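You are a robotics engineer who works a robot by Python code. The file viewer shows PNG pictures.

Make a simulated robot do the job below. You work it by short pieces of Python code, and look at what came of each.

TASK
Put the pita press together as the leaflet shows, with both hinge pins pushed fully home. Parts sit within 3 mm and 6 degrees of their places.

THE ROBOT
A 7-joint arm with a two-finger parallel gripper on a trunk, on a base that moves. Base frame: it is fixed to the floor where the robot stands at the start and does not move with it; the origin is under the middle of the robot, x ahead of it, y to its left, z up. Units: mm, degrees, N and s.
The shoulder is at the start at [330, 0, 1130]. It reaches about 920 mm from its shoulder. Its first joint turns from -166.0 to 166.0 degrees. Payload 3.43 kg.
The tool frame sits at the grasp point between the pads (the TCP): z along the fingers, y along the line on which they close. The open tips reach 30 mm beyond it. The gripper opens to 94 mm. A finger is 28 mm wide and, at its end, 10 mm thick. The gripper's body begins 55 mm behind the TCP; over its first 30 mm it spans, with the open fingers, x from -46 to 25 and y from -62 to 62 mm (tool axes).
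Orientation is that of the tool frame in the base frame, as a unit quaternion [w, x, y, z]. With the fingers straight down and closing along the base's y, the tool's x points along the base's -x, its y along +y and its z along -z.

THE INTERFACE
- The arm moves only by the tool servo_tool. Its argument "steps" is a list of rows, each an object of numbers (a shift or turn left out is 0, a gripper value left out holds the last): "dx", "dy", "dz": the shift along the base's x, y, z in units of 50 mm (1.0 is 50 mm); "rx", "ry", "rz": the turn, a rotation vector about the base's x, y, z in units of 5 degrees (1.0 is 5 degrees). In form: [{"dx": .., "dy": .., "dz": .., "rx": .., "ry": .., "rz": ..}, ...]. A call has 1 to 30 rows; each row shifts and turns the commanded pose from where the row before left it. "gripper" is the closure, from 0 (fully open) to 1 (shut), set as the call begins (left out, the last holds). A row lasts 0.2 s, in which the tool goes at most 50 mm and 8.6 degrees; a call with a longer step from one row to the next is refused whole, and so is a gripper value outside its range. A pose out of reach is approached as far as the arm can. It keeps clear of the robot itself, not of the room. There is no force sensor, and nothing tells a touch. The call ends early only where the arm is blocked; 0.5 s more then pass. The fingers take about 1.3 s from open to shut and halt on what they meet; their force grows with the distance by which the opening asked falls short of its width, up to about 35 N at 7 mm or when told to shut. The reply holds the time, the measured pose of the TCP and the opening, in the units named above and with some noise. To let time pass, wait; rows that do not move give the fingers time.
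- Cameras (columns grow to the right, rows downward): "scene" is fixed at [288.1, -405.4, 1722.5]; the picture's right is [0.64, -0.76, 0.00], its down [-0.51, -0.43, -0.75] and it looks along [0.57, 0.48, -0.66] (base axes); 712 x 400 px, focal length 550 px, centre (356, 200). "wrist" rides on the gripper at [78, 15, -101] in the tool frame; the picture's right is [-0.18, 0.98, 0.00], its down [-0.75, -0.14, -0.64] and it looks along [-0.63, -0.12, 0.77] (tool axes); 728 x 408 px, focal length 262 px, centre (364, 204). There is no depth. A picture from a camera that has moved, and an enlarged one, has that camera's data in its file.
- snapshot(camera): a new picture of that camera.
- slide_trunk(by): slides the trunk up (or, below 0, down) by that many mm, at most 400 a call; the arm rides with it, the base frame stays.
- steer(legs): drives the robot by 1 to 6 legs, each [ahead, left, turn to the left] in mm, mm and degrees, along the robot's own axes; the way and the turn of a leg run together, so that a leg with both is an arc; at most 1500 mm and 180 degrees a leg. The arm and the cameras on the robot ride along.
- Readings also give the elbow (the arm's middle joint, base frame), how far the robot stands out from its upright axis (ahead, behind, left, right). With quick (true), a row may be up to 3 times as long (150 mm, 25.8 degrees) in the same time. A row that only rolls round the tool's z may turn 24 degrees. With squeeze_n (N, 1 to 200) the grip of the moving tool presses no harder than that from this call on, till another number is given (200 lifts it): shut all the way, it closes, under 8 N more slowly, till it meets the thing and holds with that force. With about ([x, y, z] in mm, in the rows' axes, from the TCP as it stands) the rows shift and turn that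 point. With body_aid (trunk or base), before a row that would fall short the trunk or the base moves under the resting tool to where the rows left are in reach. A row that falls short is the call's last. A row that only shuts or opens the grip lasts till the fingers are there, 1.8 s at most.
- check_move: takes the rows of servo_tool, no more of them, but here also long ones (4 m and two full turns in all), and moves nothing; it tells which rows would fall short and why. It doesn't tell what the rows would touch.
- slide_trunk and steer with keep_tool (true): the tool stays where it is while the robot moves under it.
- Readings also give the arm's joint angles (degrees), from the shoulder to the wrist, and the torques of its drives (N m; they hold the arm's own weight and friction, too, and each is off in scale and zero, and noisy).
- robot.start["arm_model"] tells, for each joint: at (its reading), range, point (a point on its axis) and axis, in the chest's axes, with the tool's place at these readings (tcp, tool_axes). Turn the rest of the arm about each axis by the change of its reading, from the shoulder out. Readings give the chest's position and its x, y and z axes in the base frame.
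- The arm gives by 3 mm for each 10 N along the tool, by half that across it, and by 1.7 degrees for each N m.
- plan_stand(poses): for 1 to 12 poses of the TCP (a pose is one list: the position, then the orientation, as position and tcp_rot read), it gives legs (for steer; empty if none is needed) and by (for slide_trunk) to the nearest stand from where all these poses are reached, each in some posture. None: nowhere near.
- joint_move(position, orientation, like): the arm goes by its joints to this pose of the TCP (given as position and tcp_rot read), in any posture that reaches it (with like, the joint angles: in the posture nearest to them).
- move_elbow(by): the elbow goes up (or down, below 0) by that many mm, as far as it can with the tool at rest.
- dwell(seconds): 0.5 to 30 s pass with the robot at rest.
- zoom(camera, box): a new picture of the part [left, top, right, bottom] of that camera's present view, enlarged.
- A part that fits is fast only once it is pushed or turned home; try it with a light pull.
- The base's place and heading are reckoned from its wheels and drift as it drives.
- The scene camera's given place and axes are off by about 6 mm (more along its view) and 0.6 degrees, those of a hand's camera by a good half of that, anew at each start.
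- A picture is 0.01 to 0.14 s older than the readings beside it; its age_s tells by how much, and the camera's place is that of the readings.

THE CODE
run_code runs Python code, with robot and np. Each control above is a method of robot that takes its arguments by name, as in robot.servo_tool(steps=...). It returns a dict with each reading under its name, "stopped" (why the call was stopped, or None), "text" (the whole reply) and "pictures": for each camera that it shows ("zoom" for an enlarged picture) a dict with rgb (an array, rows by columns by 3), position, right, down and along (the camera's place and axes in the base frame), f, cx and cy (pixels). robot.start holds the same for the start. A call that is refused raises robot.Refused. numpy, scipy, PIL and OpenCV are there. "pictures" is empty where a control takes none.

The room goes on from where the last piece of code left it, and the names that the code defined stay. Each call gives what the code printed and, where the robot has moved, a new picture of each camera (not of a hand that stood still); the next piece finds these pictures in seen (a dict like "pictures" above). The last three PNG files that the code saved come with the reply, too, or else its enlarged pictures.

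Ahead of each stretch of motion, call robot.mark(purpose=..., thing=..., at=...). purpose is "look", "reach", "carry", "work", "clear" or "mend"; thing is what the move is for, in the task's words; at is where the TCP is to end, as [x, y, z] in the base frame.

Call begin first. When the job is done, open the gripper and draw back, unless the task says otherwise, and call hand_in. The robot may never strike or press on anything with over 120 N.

Request:
begin()

```text
The code runs in /workdir/runs/start0.
t: 0.0
position: [261.9, 390.3, 1112.9]
tcp_rot: [0.001, 0.0, 1.0, 0.0]
width: 94.2
joint angles: [-150.4, 93.8, 62.8, 104.3, -101.3, -115.2, 42.6]
joint torques: [0.31, 16.61, -8.72, -2.32, -0.8, -0.1, -0.01]
elbow: [27.6, 213.9, 1174.3]
trunk travel left (down, up): [-325.0, 285.0]
robot x, y, heading: [3.8, 5.0, 0.0]
stands out: [550.0, 450.0, 493.0, 290.0]
chest position: [329.9, 0.7, 1129.9]
chest axes: [[1.0, 0.0, 0.0], [0.0, 1.0, -0.0001], [0.0, 0.0001, 1.0]]
at 0 s; pictures: scene, wrist
```

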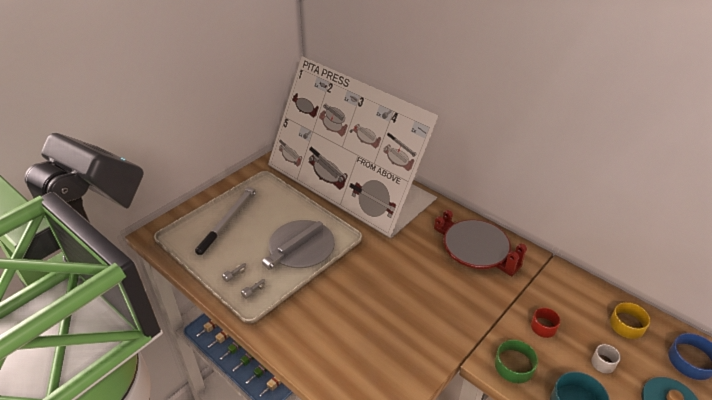

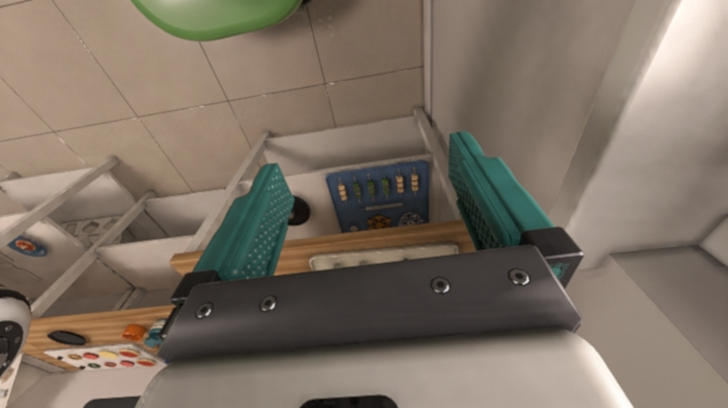

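```python
import json
print({k:v for k,v in robot.start.items() if k not in('pictures',)})
from PIL import Image
def sv(p,name,scale=1):
    im=Image.fromarray(np.asarray(p['rgb']).astype(np.uint8))
    if scale!=1: im=im.resize((int(im.width*scale),int(im.height*scale)),Image.LANCZOS)
    im.save(name)
r=robot.zoom(camera='scene',box=[260,45,450,245]); p=r['pictures']['zoom']; print(p['rgb'].shape, {k:v for k,v in p.items() if k!='rgb'}); sv(p,'leaf.png',2)
r=robot.zoom(camera='scene',box=[150,160,370,330]); sv(r['pictures']['zoom'],'tray.png',2)
r=robot.zoom(camera='scene',box=[420,195,540,290]); sv(r['pictures']['zoom'],'base.png',2)
```

```text
{'stopped': None, 'text': 't: 0.0\nposition: [261.9, 390.3, 1112.9]\ntcp_rot: [0.001, 0.0, 1.0, 0.0]\nwidth: 94.2\njoint angles: [-150.4, 93.8, 62.8, 104.3, -101.3, -115.2, 42.6]\njoint torques: [0.31, 16.61, -8.72, -2.32, -0.8, -0.1, -0.01]\nelbow: [27.6, 213.9, 1174.3]\ntrunk travel left (down, up): [-325.0, 285.0]\nrobot x, y, heading: [3.8, 5.0, 0.0]\nstands out: [550.0, 450.0, 493.0, 290.0]\nchest position: [329.9, 0.7, 1129.9]\nchest axes: [[1.0, 0.0, 0.0], [0.0, 1.0, -0.0001], [0.0, 0.0001, 1.0]]', 't': 0.0, 'position': [261.9, 390.3, 1112.9], 'tcp_rot': [0.001, 0.0, 1.0, 0.0], 'width': 94.2, 'joint angles': [-150.4, 93.8, 62.8, 104.3, -101.3, -115.2, 42.6], 'joint torques': [0.31, 16.61, -8.72, -2.32, -0.8, -0.1, -0.01], 'elbow': [27.6, 213.9, 1174.3], 'trunk travel left (down, up)': [-325.0, 285.0], 'robot x, y, heading': [3.8, 5.0, 0.0], 'stands out': [550.0, 450.0, 493.0, 290.0], 'chest position': [329.9, 0.7, 1129.9], 'chest axes': [[1.0, 0.0, 0.0], [0.0, 1.0, -0.0001], [0.0, 0.0001, 1.0]], 'arm_model': {'at': [-150.4, 93.83, 62.81, 104.34, -101.33, -115.16, 42.62], 'range': [[-164.0, 164.0], [-66.0, 124.0], [-147.0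, 147.0], [2.0, 147.0], [-164.0, 164.0], [-115.0, 115.0], [-172.0, 172.0]], 'point': [[0.0, -0.2, 100.2], [0.0, -0.1, 0.2], [-96.6, 54.7, 7.7], [-304.4, 211.1, 42.1], [-261.5, 300.6, 93.6], [-68.7, 390.1, 188.7], [-68.7, 390.1, 118.7]], 'axis': [[0.0, 0.0001, -1.0], [0.4939, 0.8695, 0.0001], [-0.8676, 0.4928, 0.0669], [0.174, 0.4268, -0.8875], [0.6662, 0.6127, 0.4252], [0.6768, -0.7361, 0.0002], [0.0001, -0.0001, -1.0]], 'slides': [False, False, False, False, False, False, False], 'tcp': [-68.7, 390.0, -16.3], 'tool_axes': [[-1.0, 0.0004, -0.0001], [0.0004, 1.0, -0.0001], [0.0001, -0.0001, -1.0]]}}
(400, 712, 3) {'position': array([ 288.1, -405.4, 1722.5]), 'right': array([ 0.6445, -0.7646,  0.    ]), 'down': array([-0.506 , -0.4265, -0.7497]), 'along': array([ 0.5732,  0.4832, -0.6618]), 'f': 1099.0, 'cx': 358.0, 'cy': 310.0, 'age_s': 0.078}
at 0 s; pictures: leaf.png, tray.png, base.png
```

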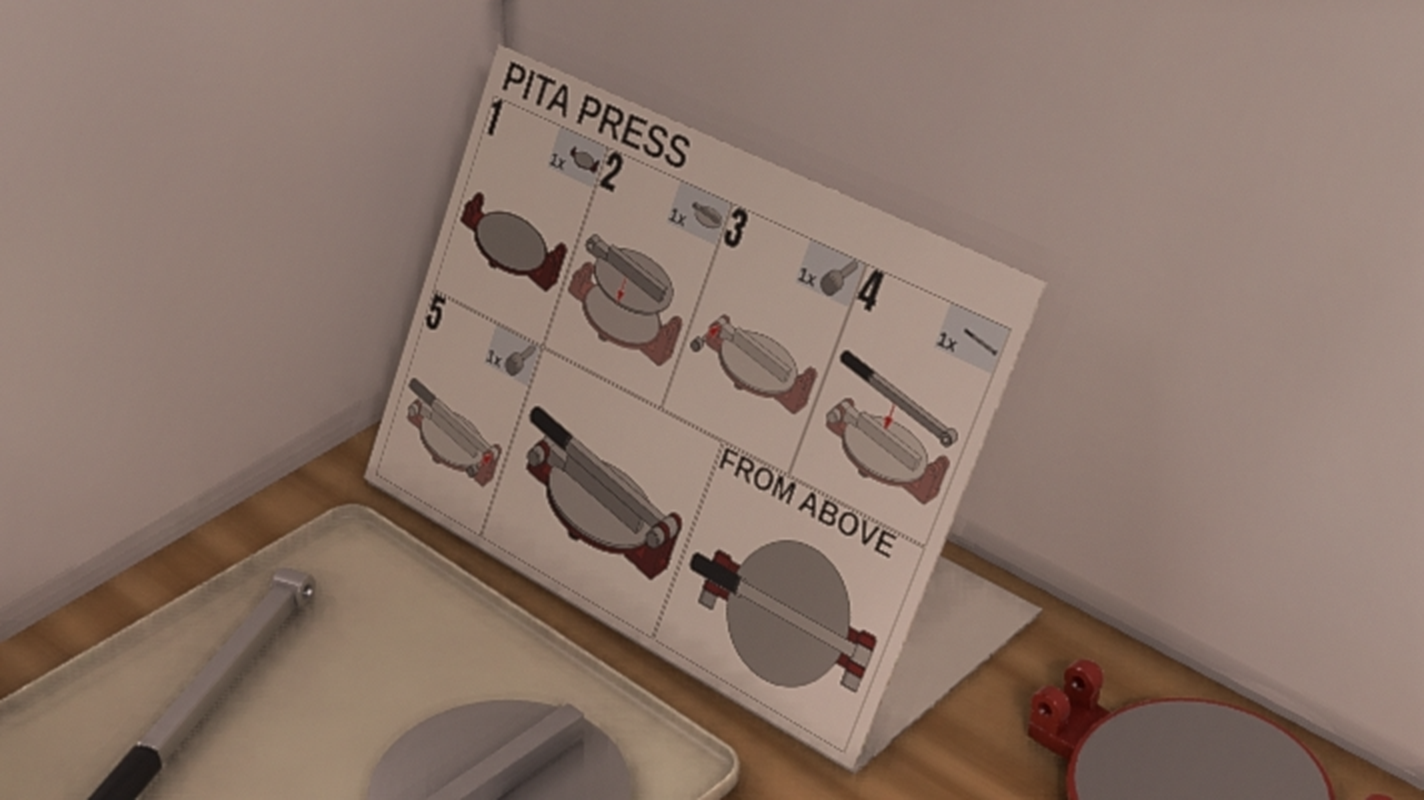

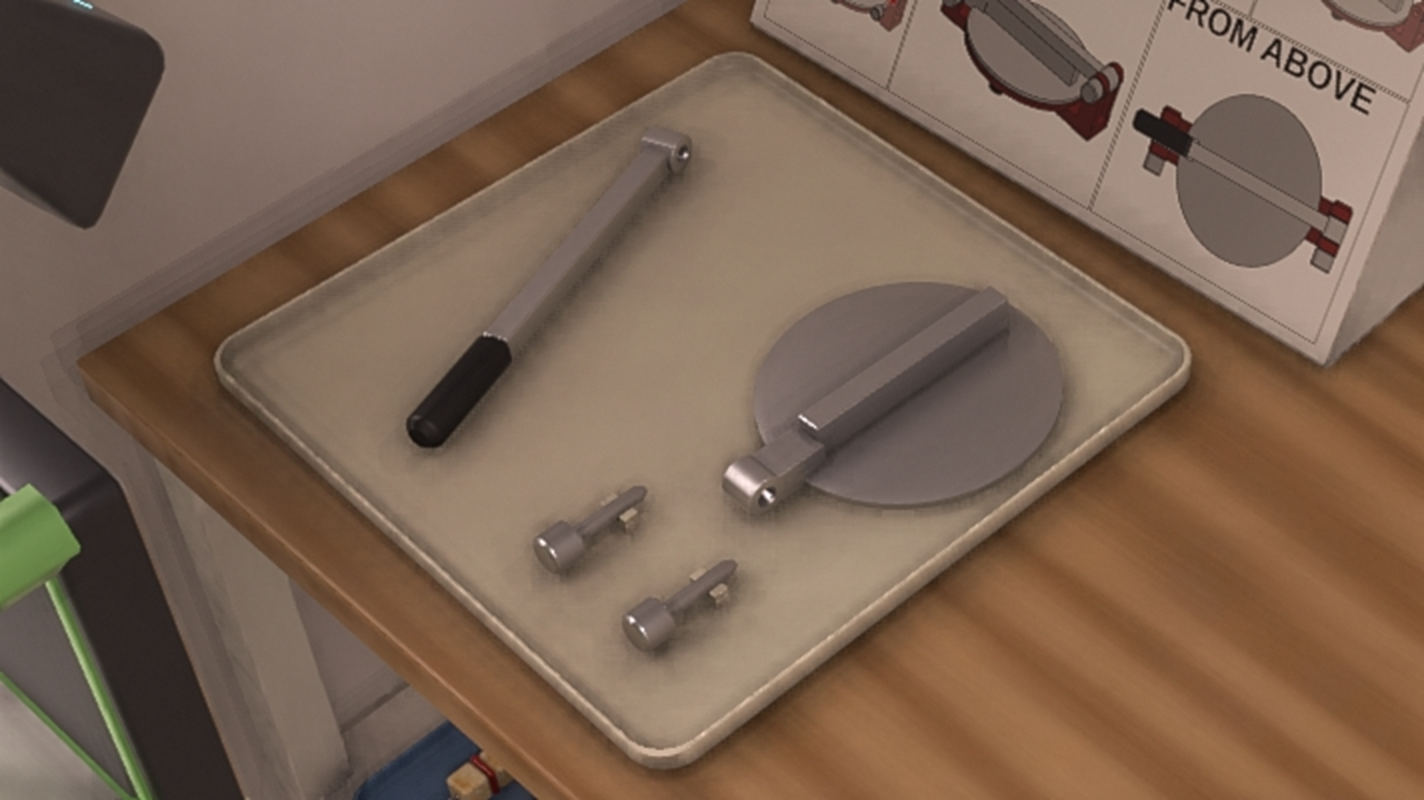

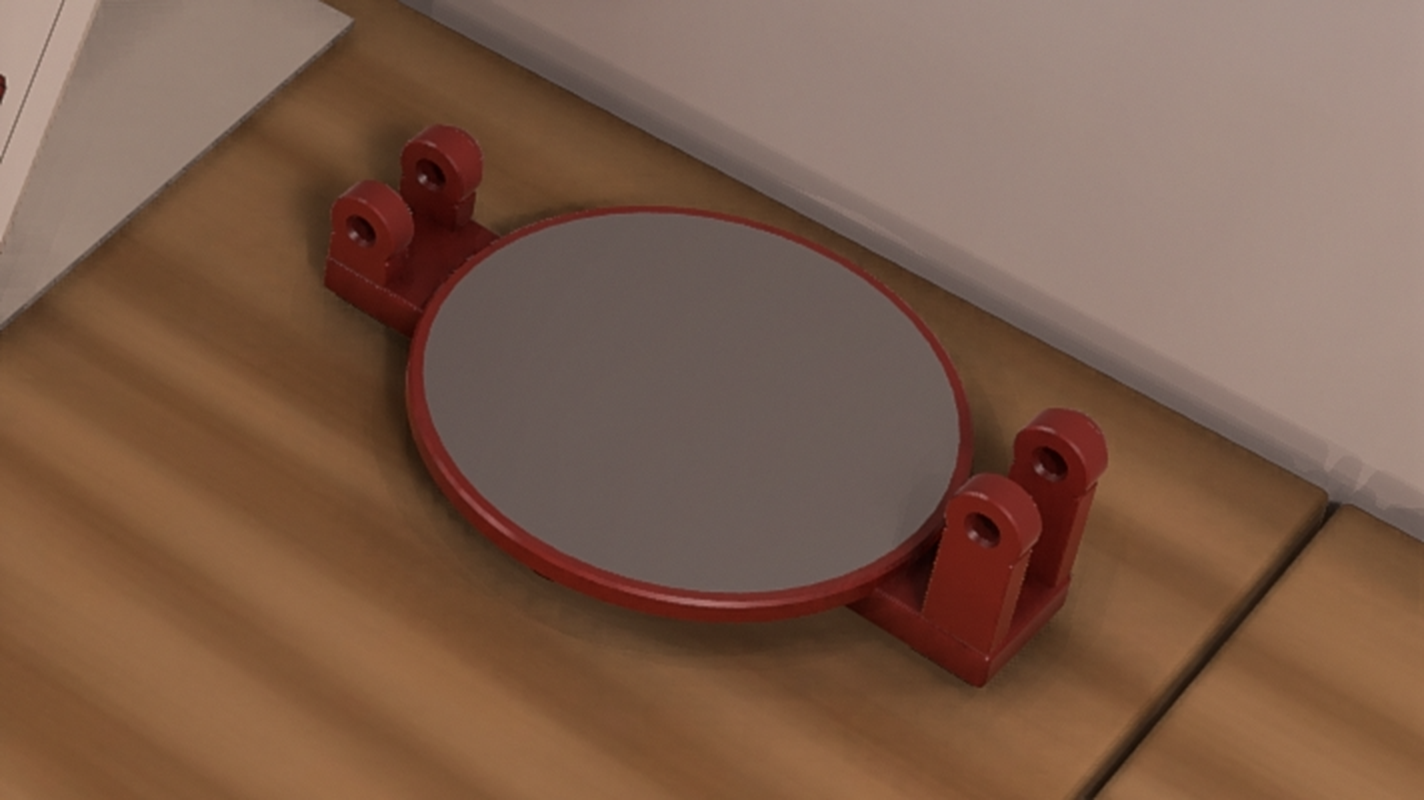

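```python
def zm(cam,box,name,scale=2):
    r=robot.zoom(camera=cam,box=box); p=r['pictures']['zoom']; 
    if name: sv(p,name,scale)
    return p
zm('scene',[285,70,400,150],'l1.png')
zm('scene',[340,100,440,180],'l2.png')
zm('scene',[270,125,410,225],'l3.png')
```

```text
at 0 s; pictures: l1.png, l2.png, l3.png
```

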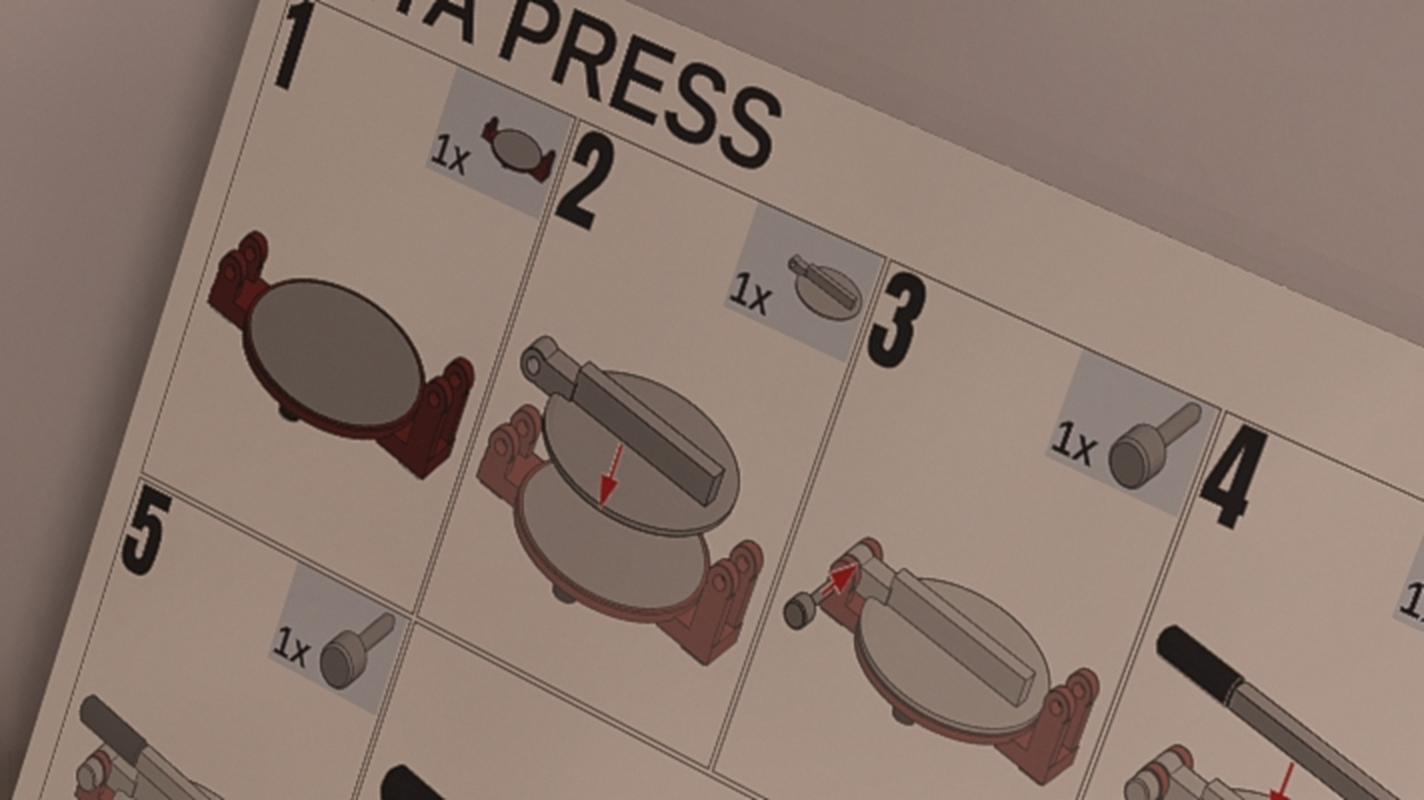

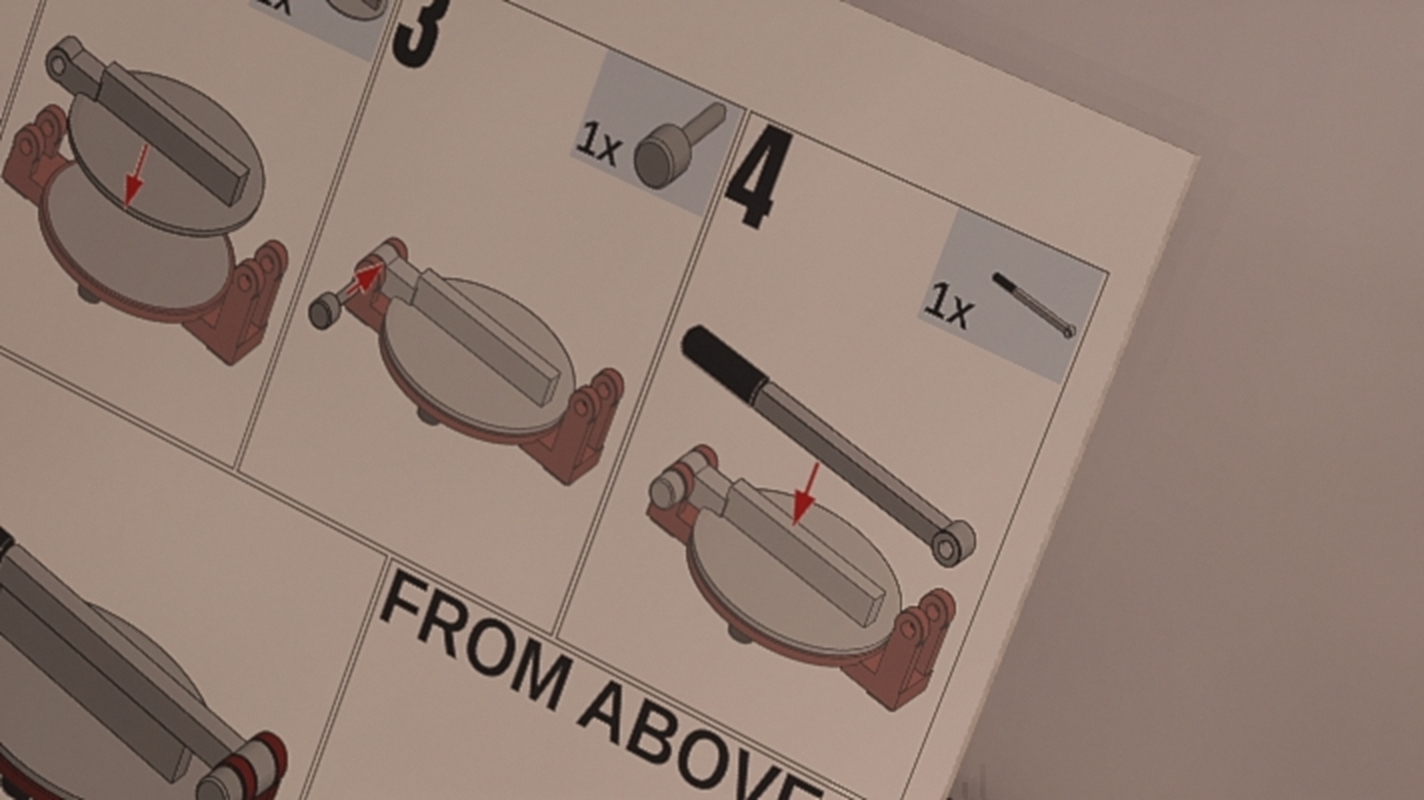

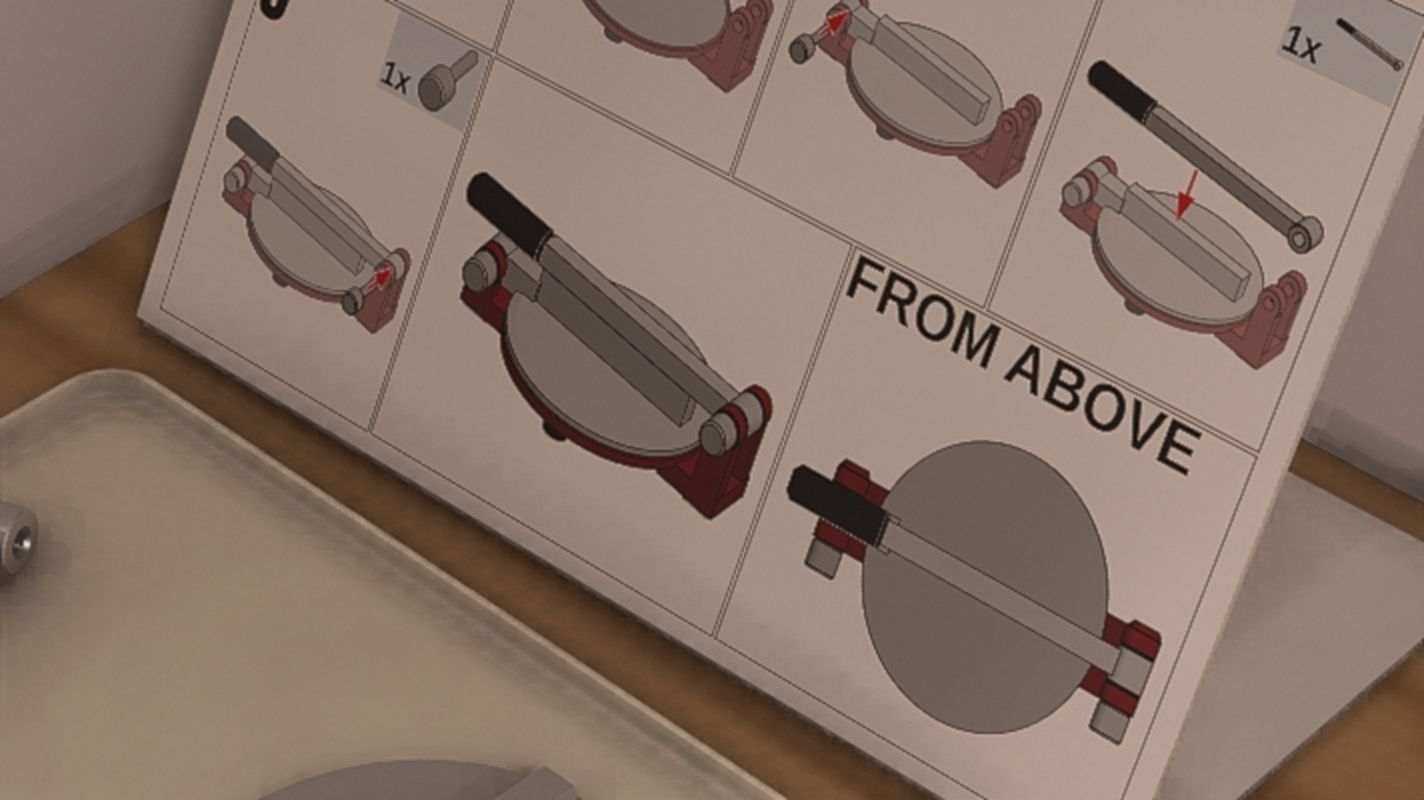

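```python
import cv2
from scipy.spatial.transform import Rotation as Rot
def ray(p,u,v):
    d=np.array(p['along'])+np.array(p['right'])*(u-p['cx'])/p['f']+np.array(p['down'])*(v-p['cy'])/p['f']
    return np.array(p['position'],float), d/np.linalg.norm(d)
def onz(p,u,v,z):
    o,d=ray(p,u,v); return o+d*(z-o[2])/d[2]
def proj(p,X):
    X=np.asarray(X,float)-np.array(p['position'])
    z=X@np.array(p['along'])
    return np.stack([p['cx']+p['f']*(X@np.array(p['right']))/z, p['cy']+p['f']*(X@np.array(p['down']))/z],-1)
def tri(rays):
    A=np.zeros((3,3));b=np.zeros(3)
    for o,d in rays:
        M=np.eye(3)-np.outer(d,d);A+=M;b+=M@o
    X=np.linalg.solve(A,b)
    return X,[np.linalg.norm(np.cross(X-o,d)) for o,d in rays]
S0=robot.start['pictures']['scene'];W0=robot.start['pictures']['wrist']
print({k:v for k,v in W0.items() if k!='rgb'})
zw=zm('wrist',[150,180,500,300],'w0.png')
print({k:v for k,v in zw.items() if k!='rgb'})
sv(S0,'s0.png',2)
```

```text
{'position': array([ 183.3,  404.6, 1214.6]), 'right': array([1.851e-01, 9.827e-01, 8.000e-04]), 'down': array([ 0.753 , -0.1424,  0.6424]), 'along': array([ 0.6314, -0.1183, -0.7664]), 'f': 261.6, 'cx': 364.0, 'cy': 204.0, 'age_s': 0.074}
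{'position': array([ 183.3,  404.6, 1214.6]), 'right': array([1.851e-01, 9.827e-01, 8.000e-04]), 'down': array([ 0.753 , -0.1424,  0.6424]), 'along': array([ 0.6314, -0.1183, -0.7664]), 'f': 544.0, 'cx': 445.1, 'cy': 129.1, 'age_s': 0.074}
at 0 s; pictures: w0.png, s0.png
```

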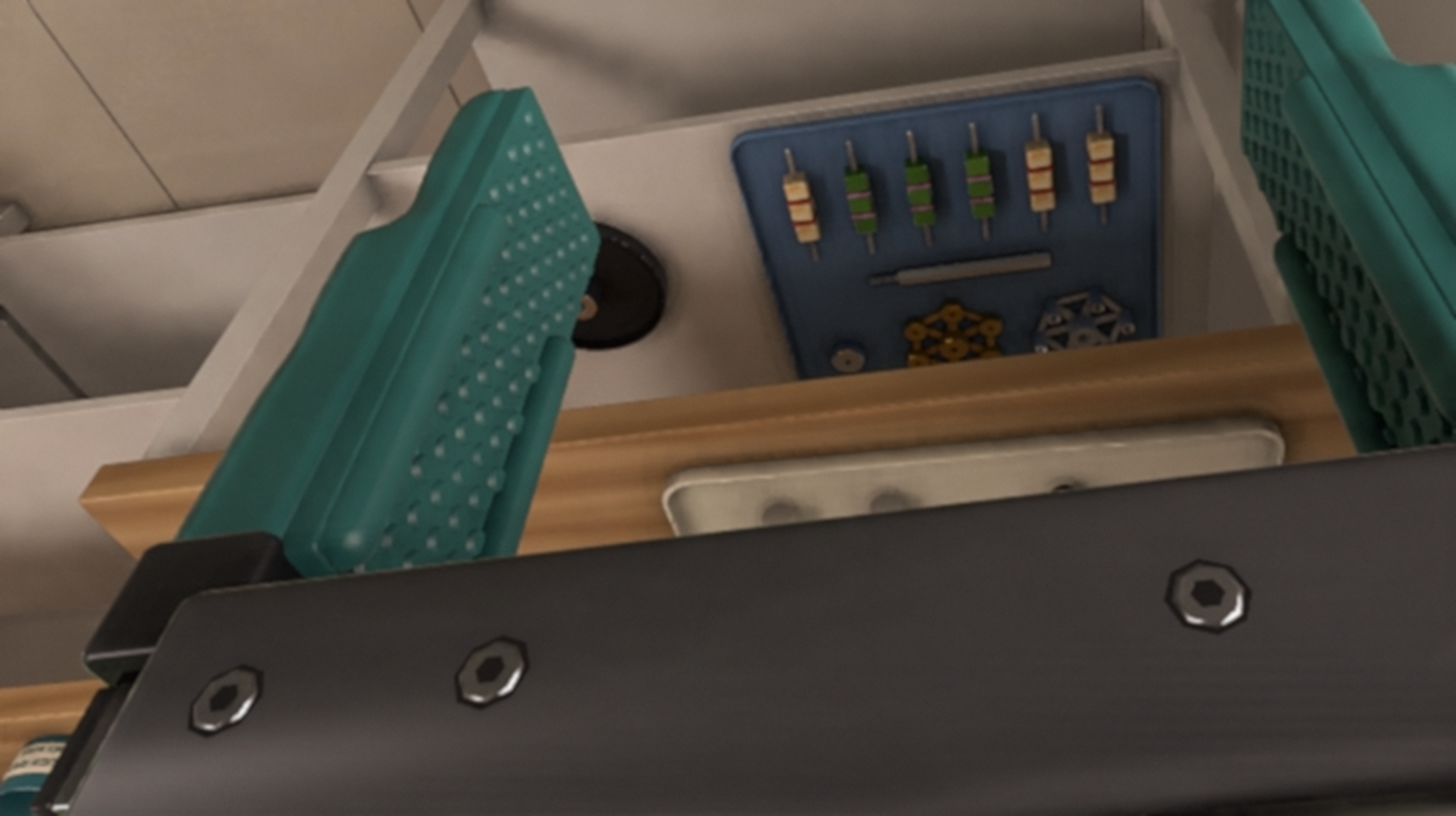

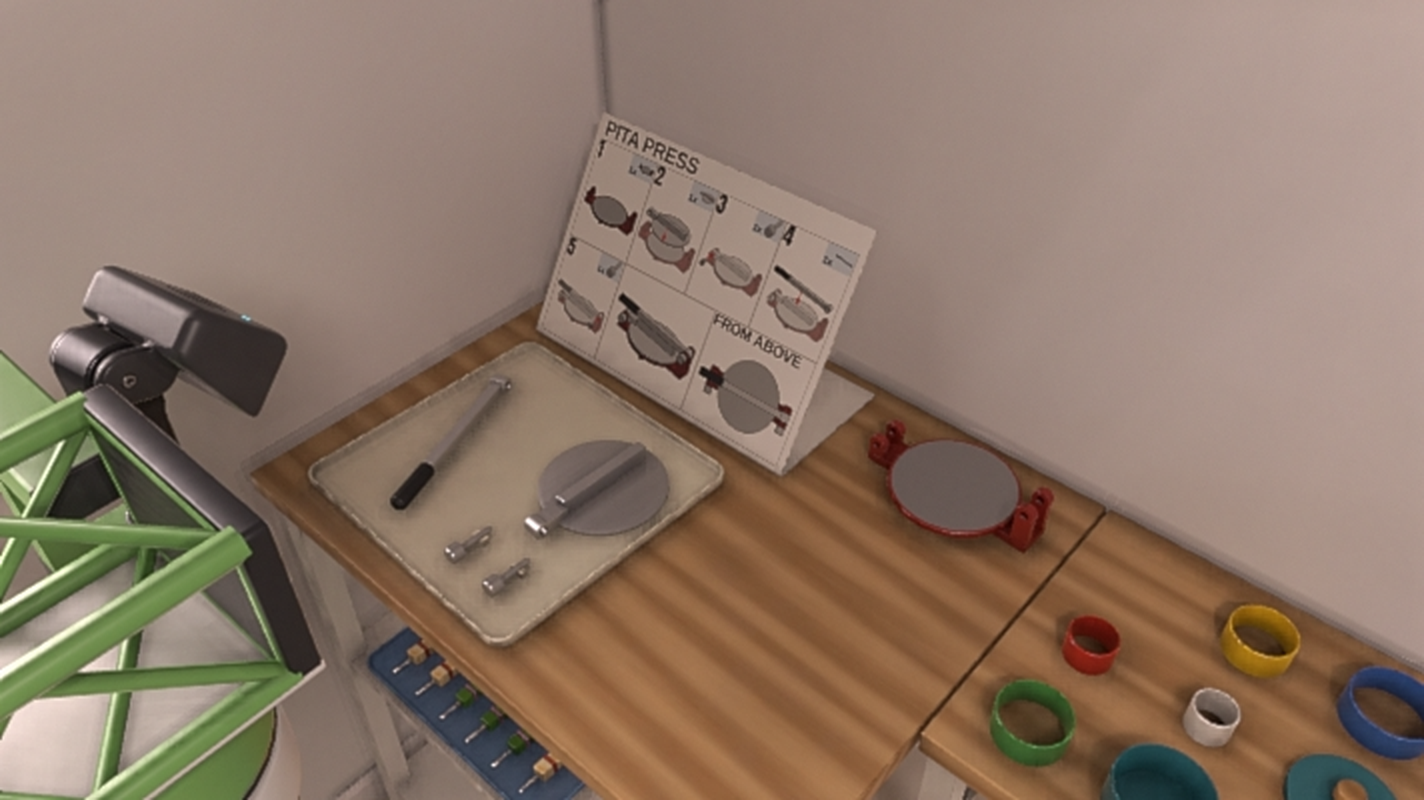

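```python
for a,b in [((672/2,482/2),(497/2,642/2)),((1272/2,426/2),(310/2,472/2))]:
    print(tri([ray(zw,*a),ray(S0,*b)]))
# resistors on shelf
print(tri([ray(zw,1100/2,168/2),ray(S0,417/2,654/2)]))
print(tri([ray(zw,801/2,208/2),ray(S0,545/2,768/2)]))
for z in (850,880,900,920):
    print(z,[onz(S0,u/2,v/2,z).round(0) for u,v in [(250,472),(1106,511),(922,733),(955,487),(604,486),(454,551),(492,583),(502,385),(398,500)]])
```

```text
(array([656.95506515, 186.78126599, 813.64188123]), [np.float64(0.12807787775692653), np.float64(0.12807787775717336)])
(array([674.39895254, 529.40665063, 814.67365588]), [np.float64(2.943039420070217), np.float64(2.9430394200702517)])
(array([714.15585593, 474.93683649, 484.64590536]), [np.float64(7.003792652765076), np.float64(7.003792652764887)])
(array([713.61458156, 223.61074736, 475.73881465]), [np.float64(8.338259282181957), np.float64(8.338259282181562)])
850 [array([618., 548., 850.]), array([1179., -209.,  850.]), array([ 821., -201.,  850.]), array([1106.,  -66.,  850.]), array([858., 230., 850.]), array([690., 284., 850.]), array([687., 222., 850.]), array([900., 445., 850.]), array([698., 387., 850.])]
880 [array([607., 515., 880.]), array([1148., -216.,  880.]), array([ 803., -208.,  880.]), array([1077.,  -78.,  880.]), array([838., 208., 880.]), array([676., 260., 880.]), array([674., 200., 880.]), array([879., 416., 880.]), array([684., 360., 880.])]
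900 [array([599., 493., 900.]), array([1128., -220.,  900.]), array([ 791., -213.,  900.]), array([1059.,  -86.,  900.]), array([825., 194., 900.]), array([667., 244., 900.]), array([664., 186., 900.]), array([865., 396., 900.]), array([675., 341., 900.])]
920 [array([592., 471., 920.]), array([1108., -225.,  920.]), array([ 778., -218.,  920.]), array([1040.,  -93.,  920.]), array([812., 179., 920.]), array([658., 228., 920.]), array([655., 171., 920.]), array([851., 377., 920.]), array([665., 323., 920.])]
at 0 s; pictures: none, as the robot has not moved
```

```python
z=zm('wrist',[60,0,420,200],'w1.png')
def quat(R): 
    q=Rot.from_matrix(R).as_quat(); return [q[3],q[0],q[1],q[2]]
def Rq(q): return Rot.from_quat([q[1],q[2],q[3],q[0]]).as_matrix()
R0=np.array([[-1,0,0],[0,1,0],[0,0,-1.]])
def Rz(a): return Rot.from_euler('z',a,degrees=True).as_matrix()
def Rd(yaw): return Rz(yaw)@R0
for nm,(u,v),zz in [('basec',(955,487),825),('lid',(604,486),812),('pin1',(454,551),815),('pin2',(492,583),815),('eye',(502,385),815),('handle',(398,500),815),('tabL',(250,472),800),('tabBR',(1106,511),800),('tab2',(922,733),800),('leafL',(540,330),800),('leafR',(782,475),800),('leafB',(873,397),800)]:
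    print(nm,onz(S0,u/2,v/2,zz).round(0))
poses=[[1130,-55,850]+quat(Rd(-90)),[1130,-55,950]+quat(Rd(-90)),[1110,45,850]+quat(Rd(0)),[1110,-155,870]+quat(Rd(0)),[880,255,830]+quat(Rd(0)),[705,305,830]+quat(Rd(0)),[700,240,830]+quat(Rd(0)),[830,450,830]+quat(Rd(15))]
r=robot.plan_stand(poses=poses);print(r['text'])
```

```text
basec [1129.  -56.  825.]
lid [882. 258. 812.]
pin1 [706. 311. 815.]
pin2 [703. 247. 815.]
eye [925. 479. 815.]
handle [715. 419. 815.]
tabL [637. 602. 800.]
tabBR [1230. -198.  800.]
tab2 [ 852. -190.  800.]
leafL [1046.  541.  800.]
leafR [1038.  119.  800.]
leafB [1224.  115.  800.]
legs: [[225.0, 0.0, 0.0]]
by: 0.0
at 0 s; pictures: scene, wrist, w1.png
```

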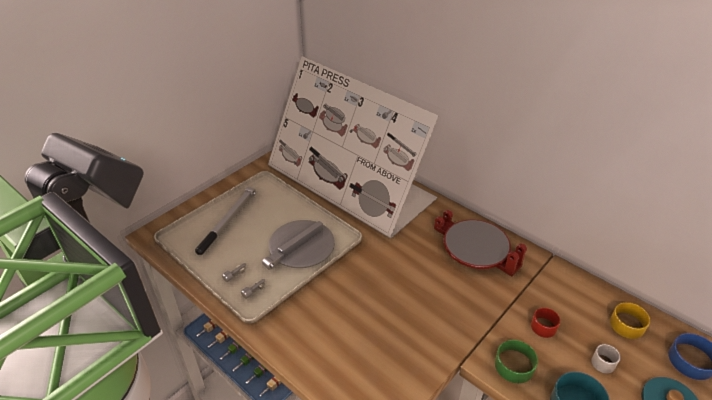

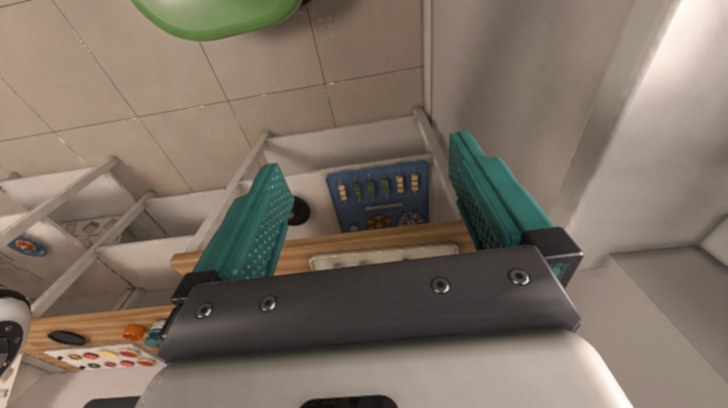

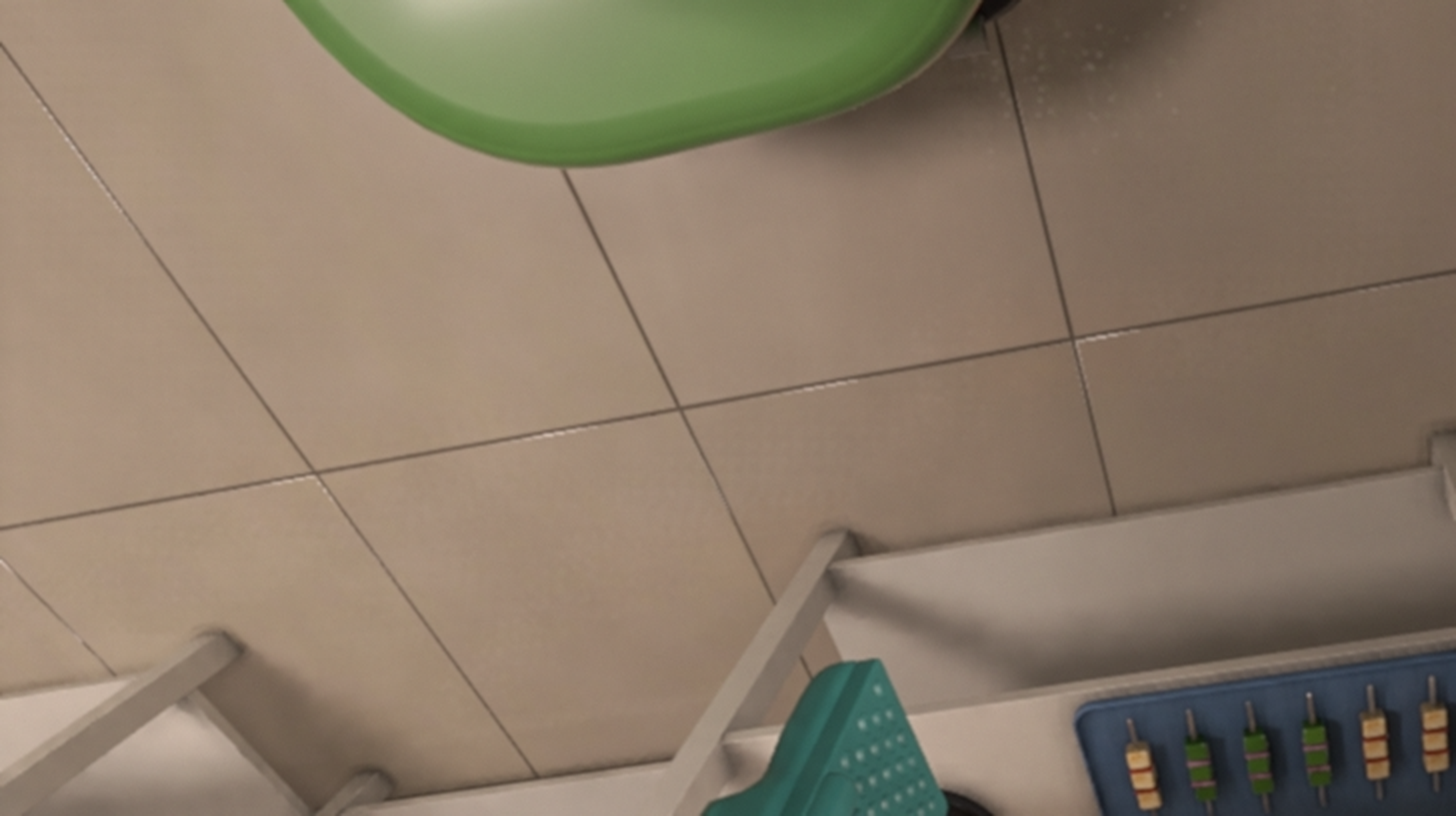

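```python
import pickle
def zavg(cam,box,n=3):
    ps=[robot.zoom(camera=cam,box=box)['pictures']['zoom'] for _ in range(n)]
    p=dict(ps[0]); p['rgb']=np.mean([q['rgb'].astype(float) for q in ps],0)
    return p
def svb(p,name,scale=2,gain=1.0,gamma=1.0):
    a=np.clip(((np.asarray(p['rgb'],float)/255*gain).clip(0,1))**gamma*255,0,255).astype(np.uint8)
    im=Image.fromarray(a); im=im.resize((int(im.width*scale),int(im.height*scale)),Image.BICUBIC); im.save(name)
Z={}
Z['base']=zavg('scene',[420,207,539,274+6])
Z['low']=zavg('scene',[425,205,465,240])
Z['tall']=zavg('scene',[495,238,535,280])
Z['pins']=zavg('scene',[212,258,276,302])
Z['lid']=zavg('scene',[245,212,364,279])
Z['lever']=zavg('scene',[170,185,290,258])
for k in Z: print(k,Z[k]['rgb'].shape,Z[k]['f'],Z[k]['cx'],Z[k]['cy'])
svb(Z['pins'],'a.png',2,1.4);svb(Z['lid'],'b.png',2,1.4);svb(Z['lever'],'c.png',2,1.4)
```

```text
base (400, 712, 3) 3010.9 -320.7 -38.4
low (400, 712, 3) 6279.9 -661.1 -57.1
tall (400, 712, 3) 5233.3 -1158.3 -361.9
pins (400, 712, 3) 4995.4 1374.2 -527.3
lid (400, 712, 3) 3280.6 663.5 -71.6
lever (400, 712, 3) 3010.9 1046.4 82.2
at 0 s; pictures: a.png, b.png, c.png
```

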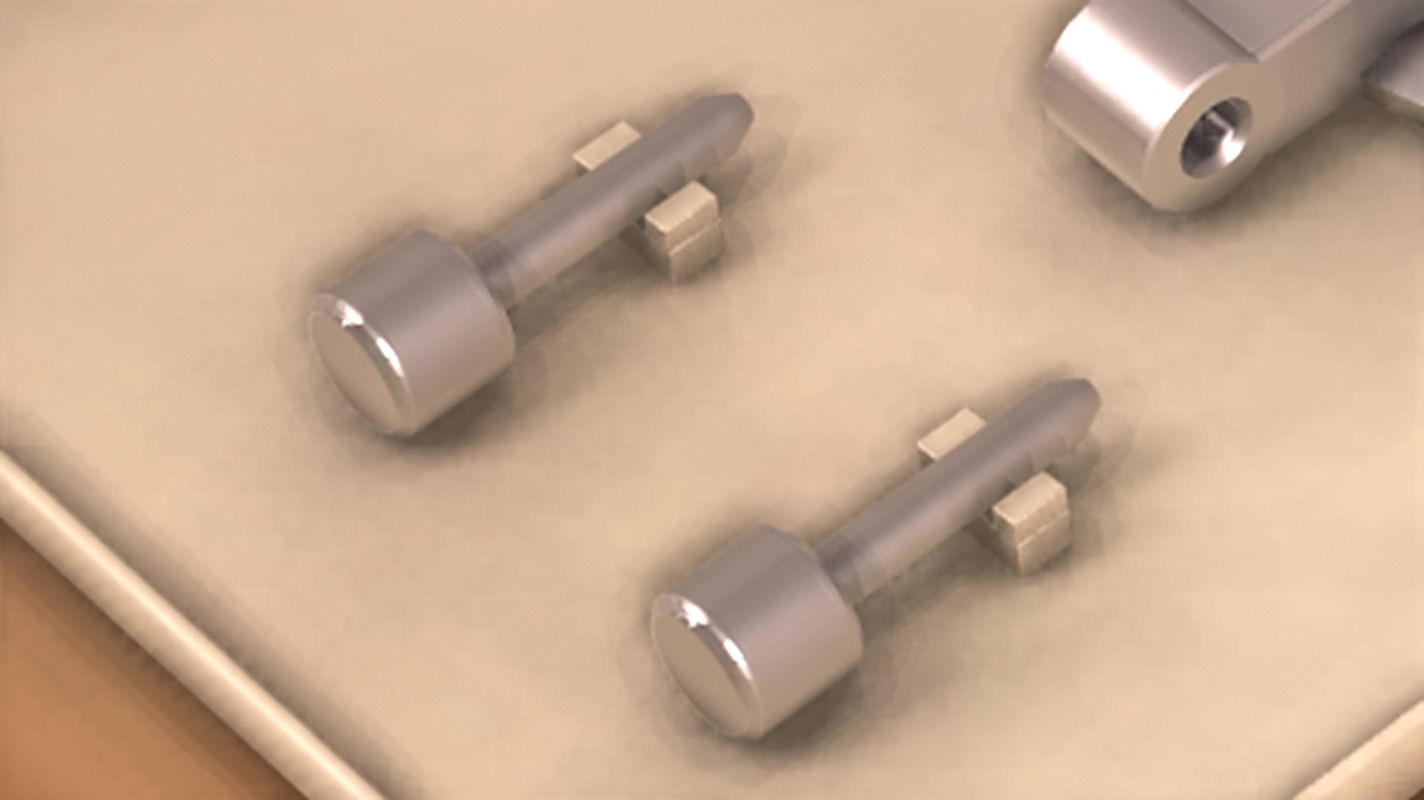

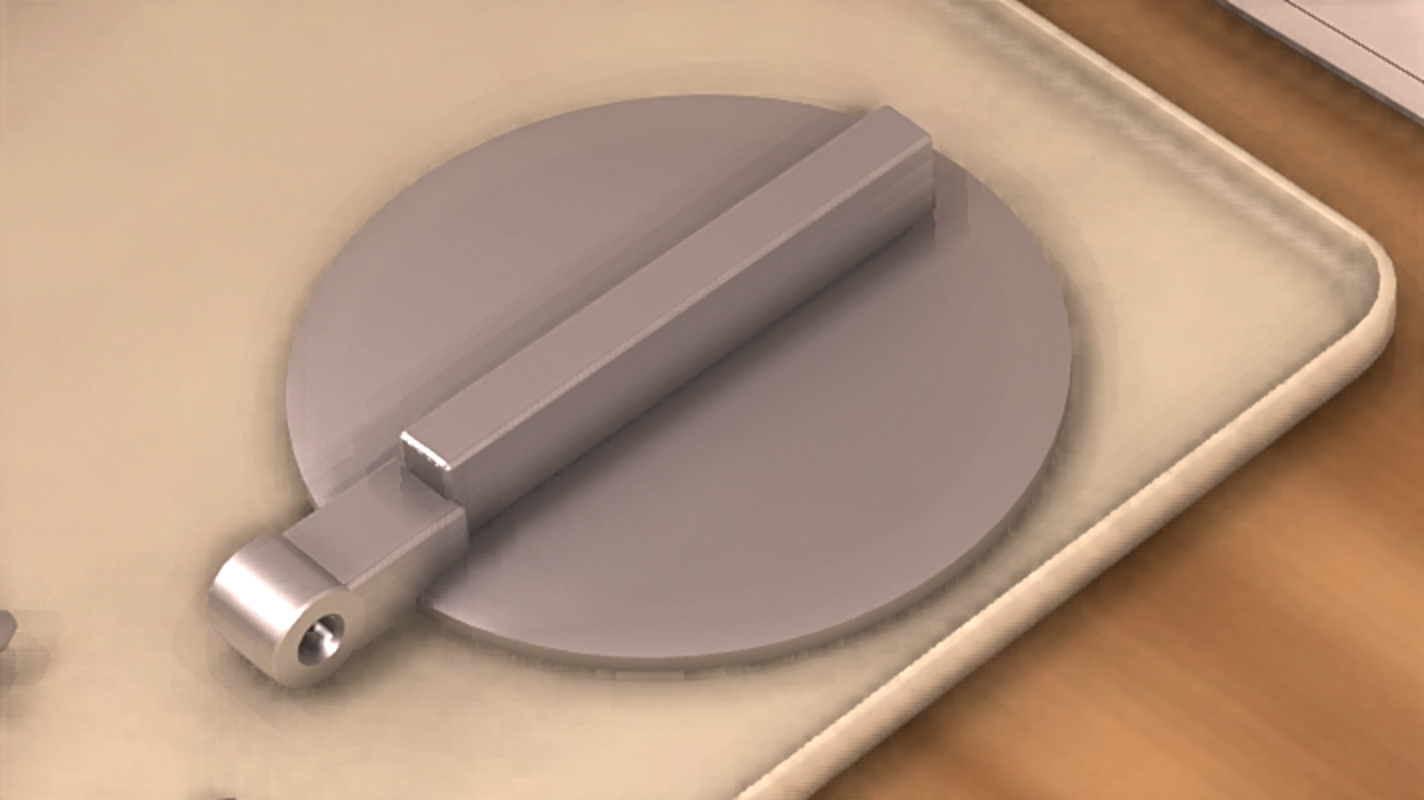

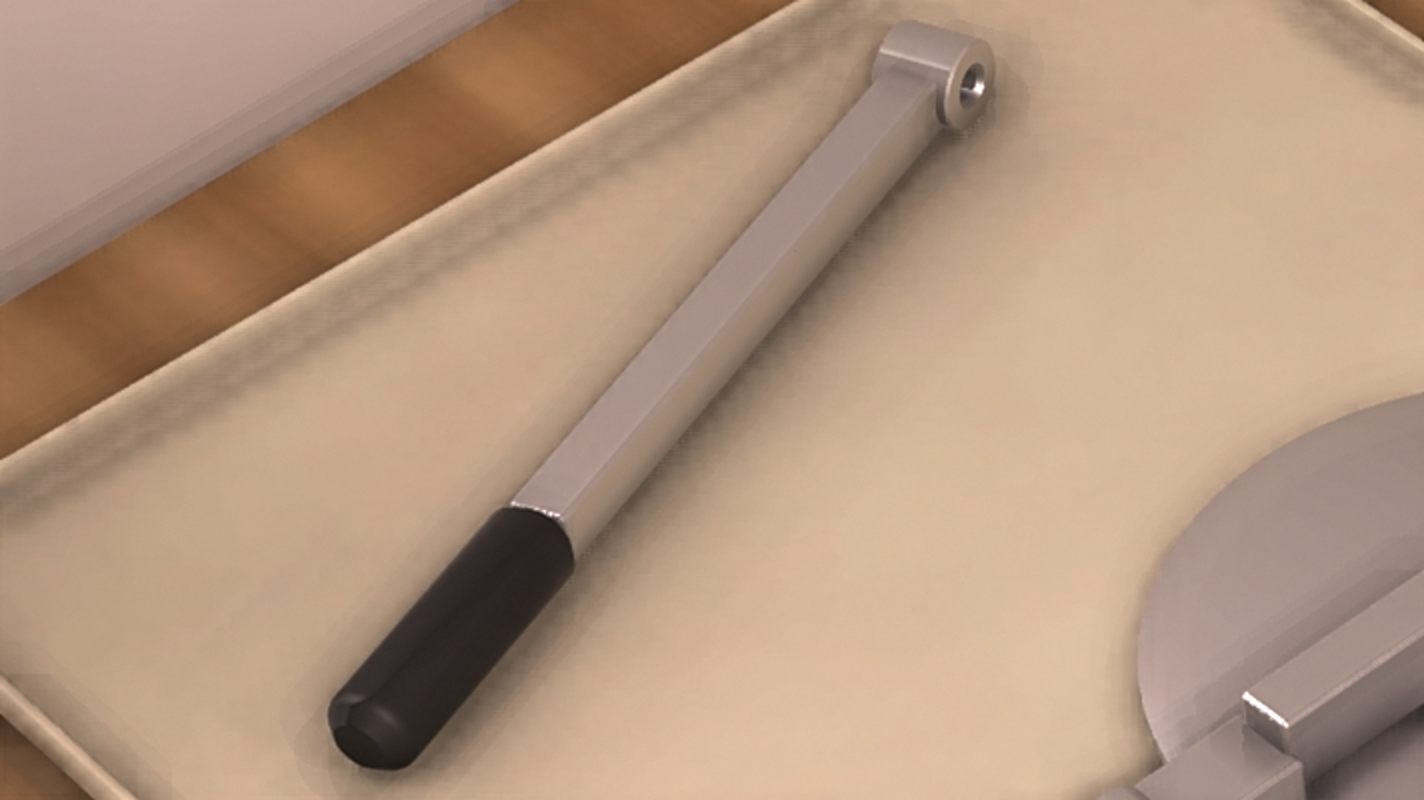

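```python
svb(Z['base'],'a.png',2,1.7,0.8);svb(Z['low'],'b.png',2,1.7,0.8);svb(Z['tall'],'c.png',2,1.7,0.8)
```

```text
at 0 s; pictures: a.png, b.png, c.png
```

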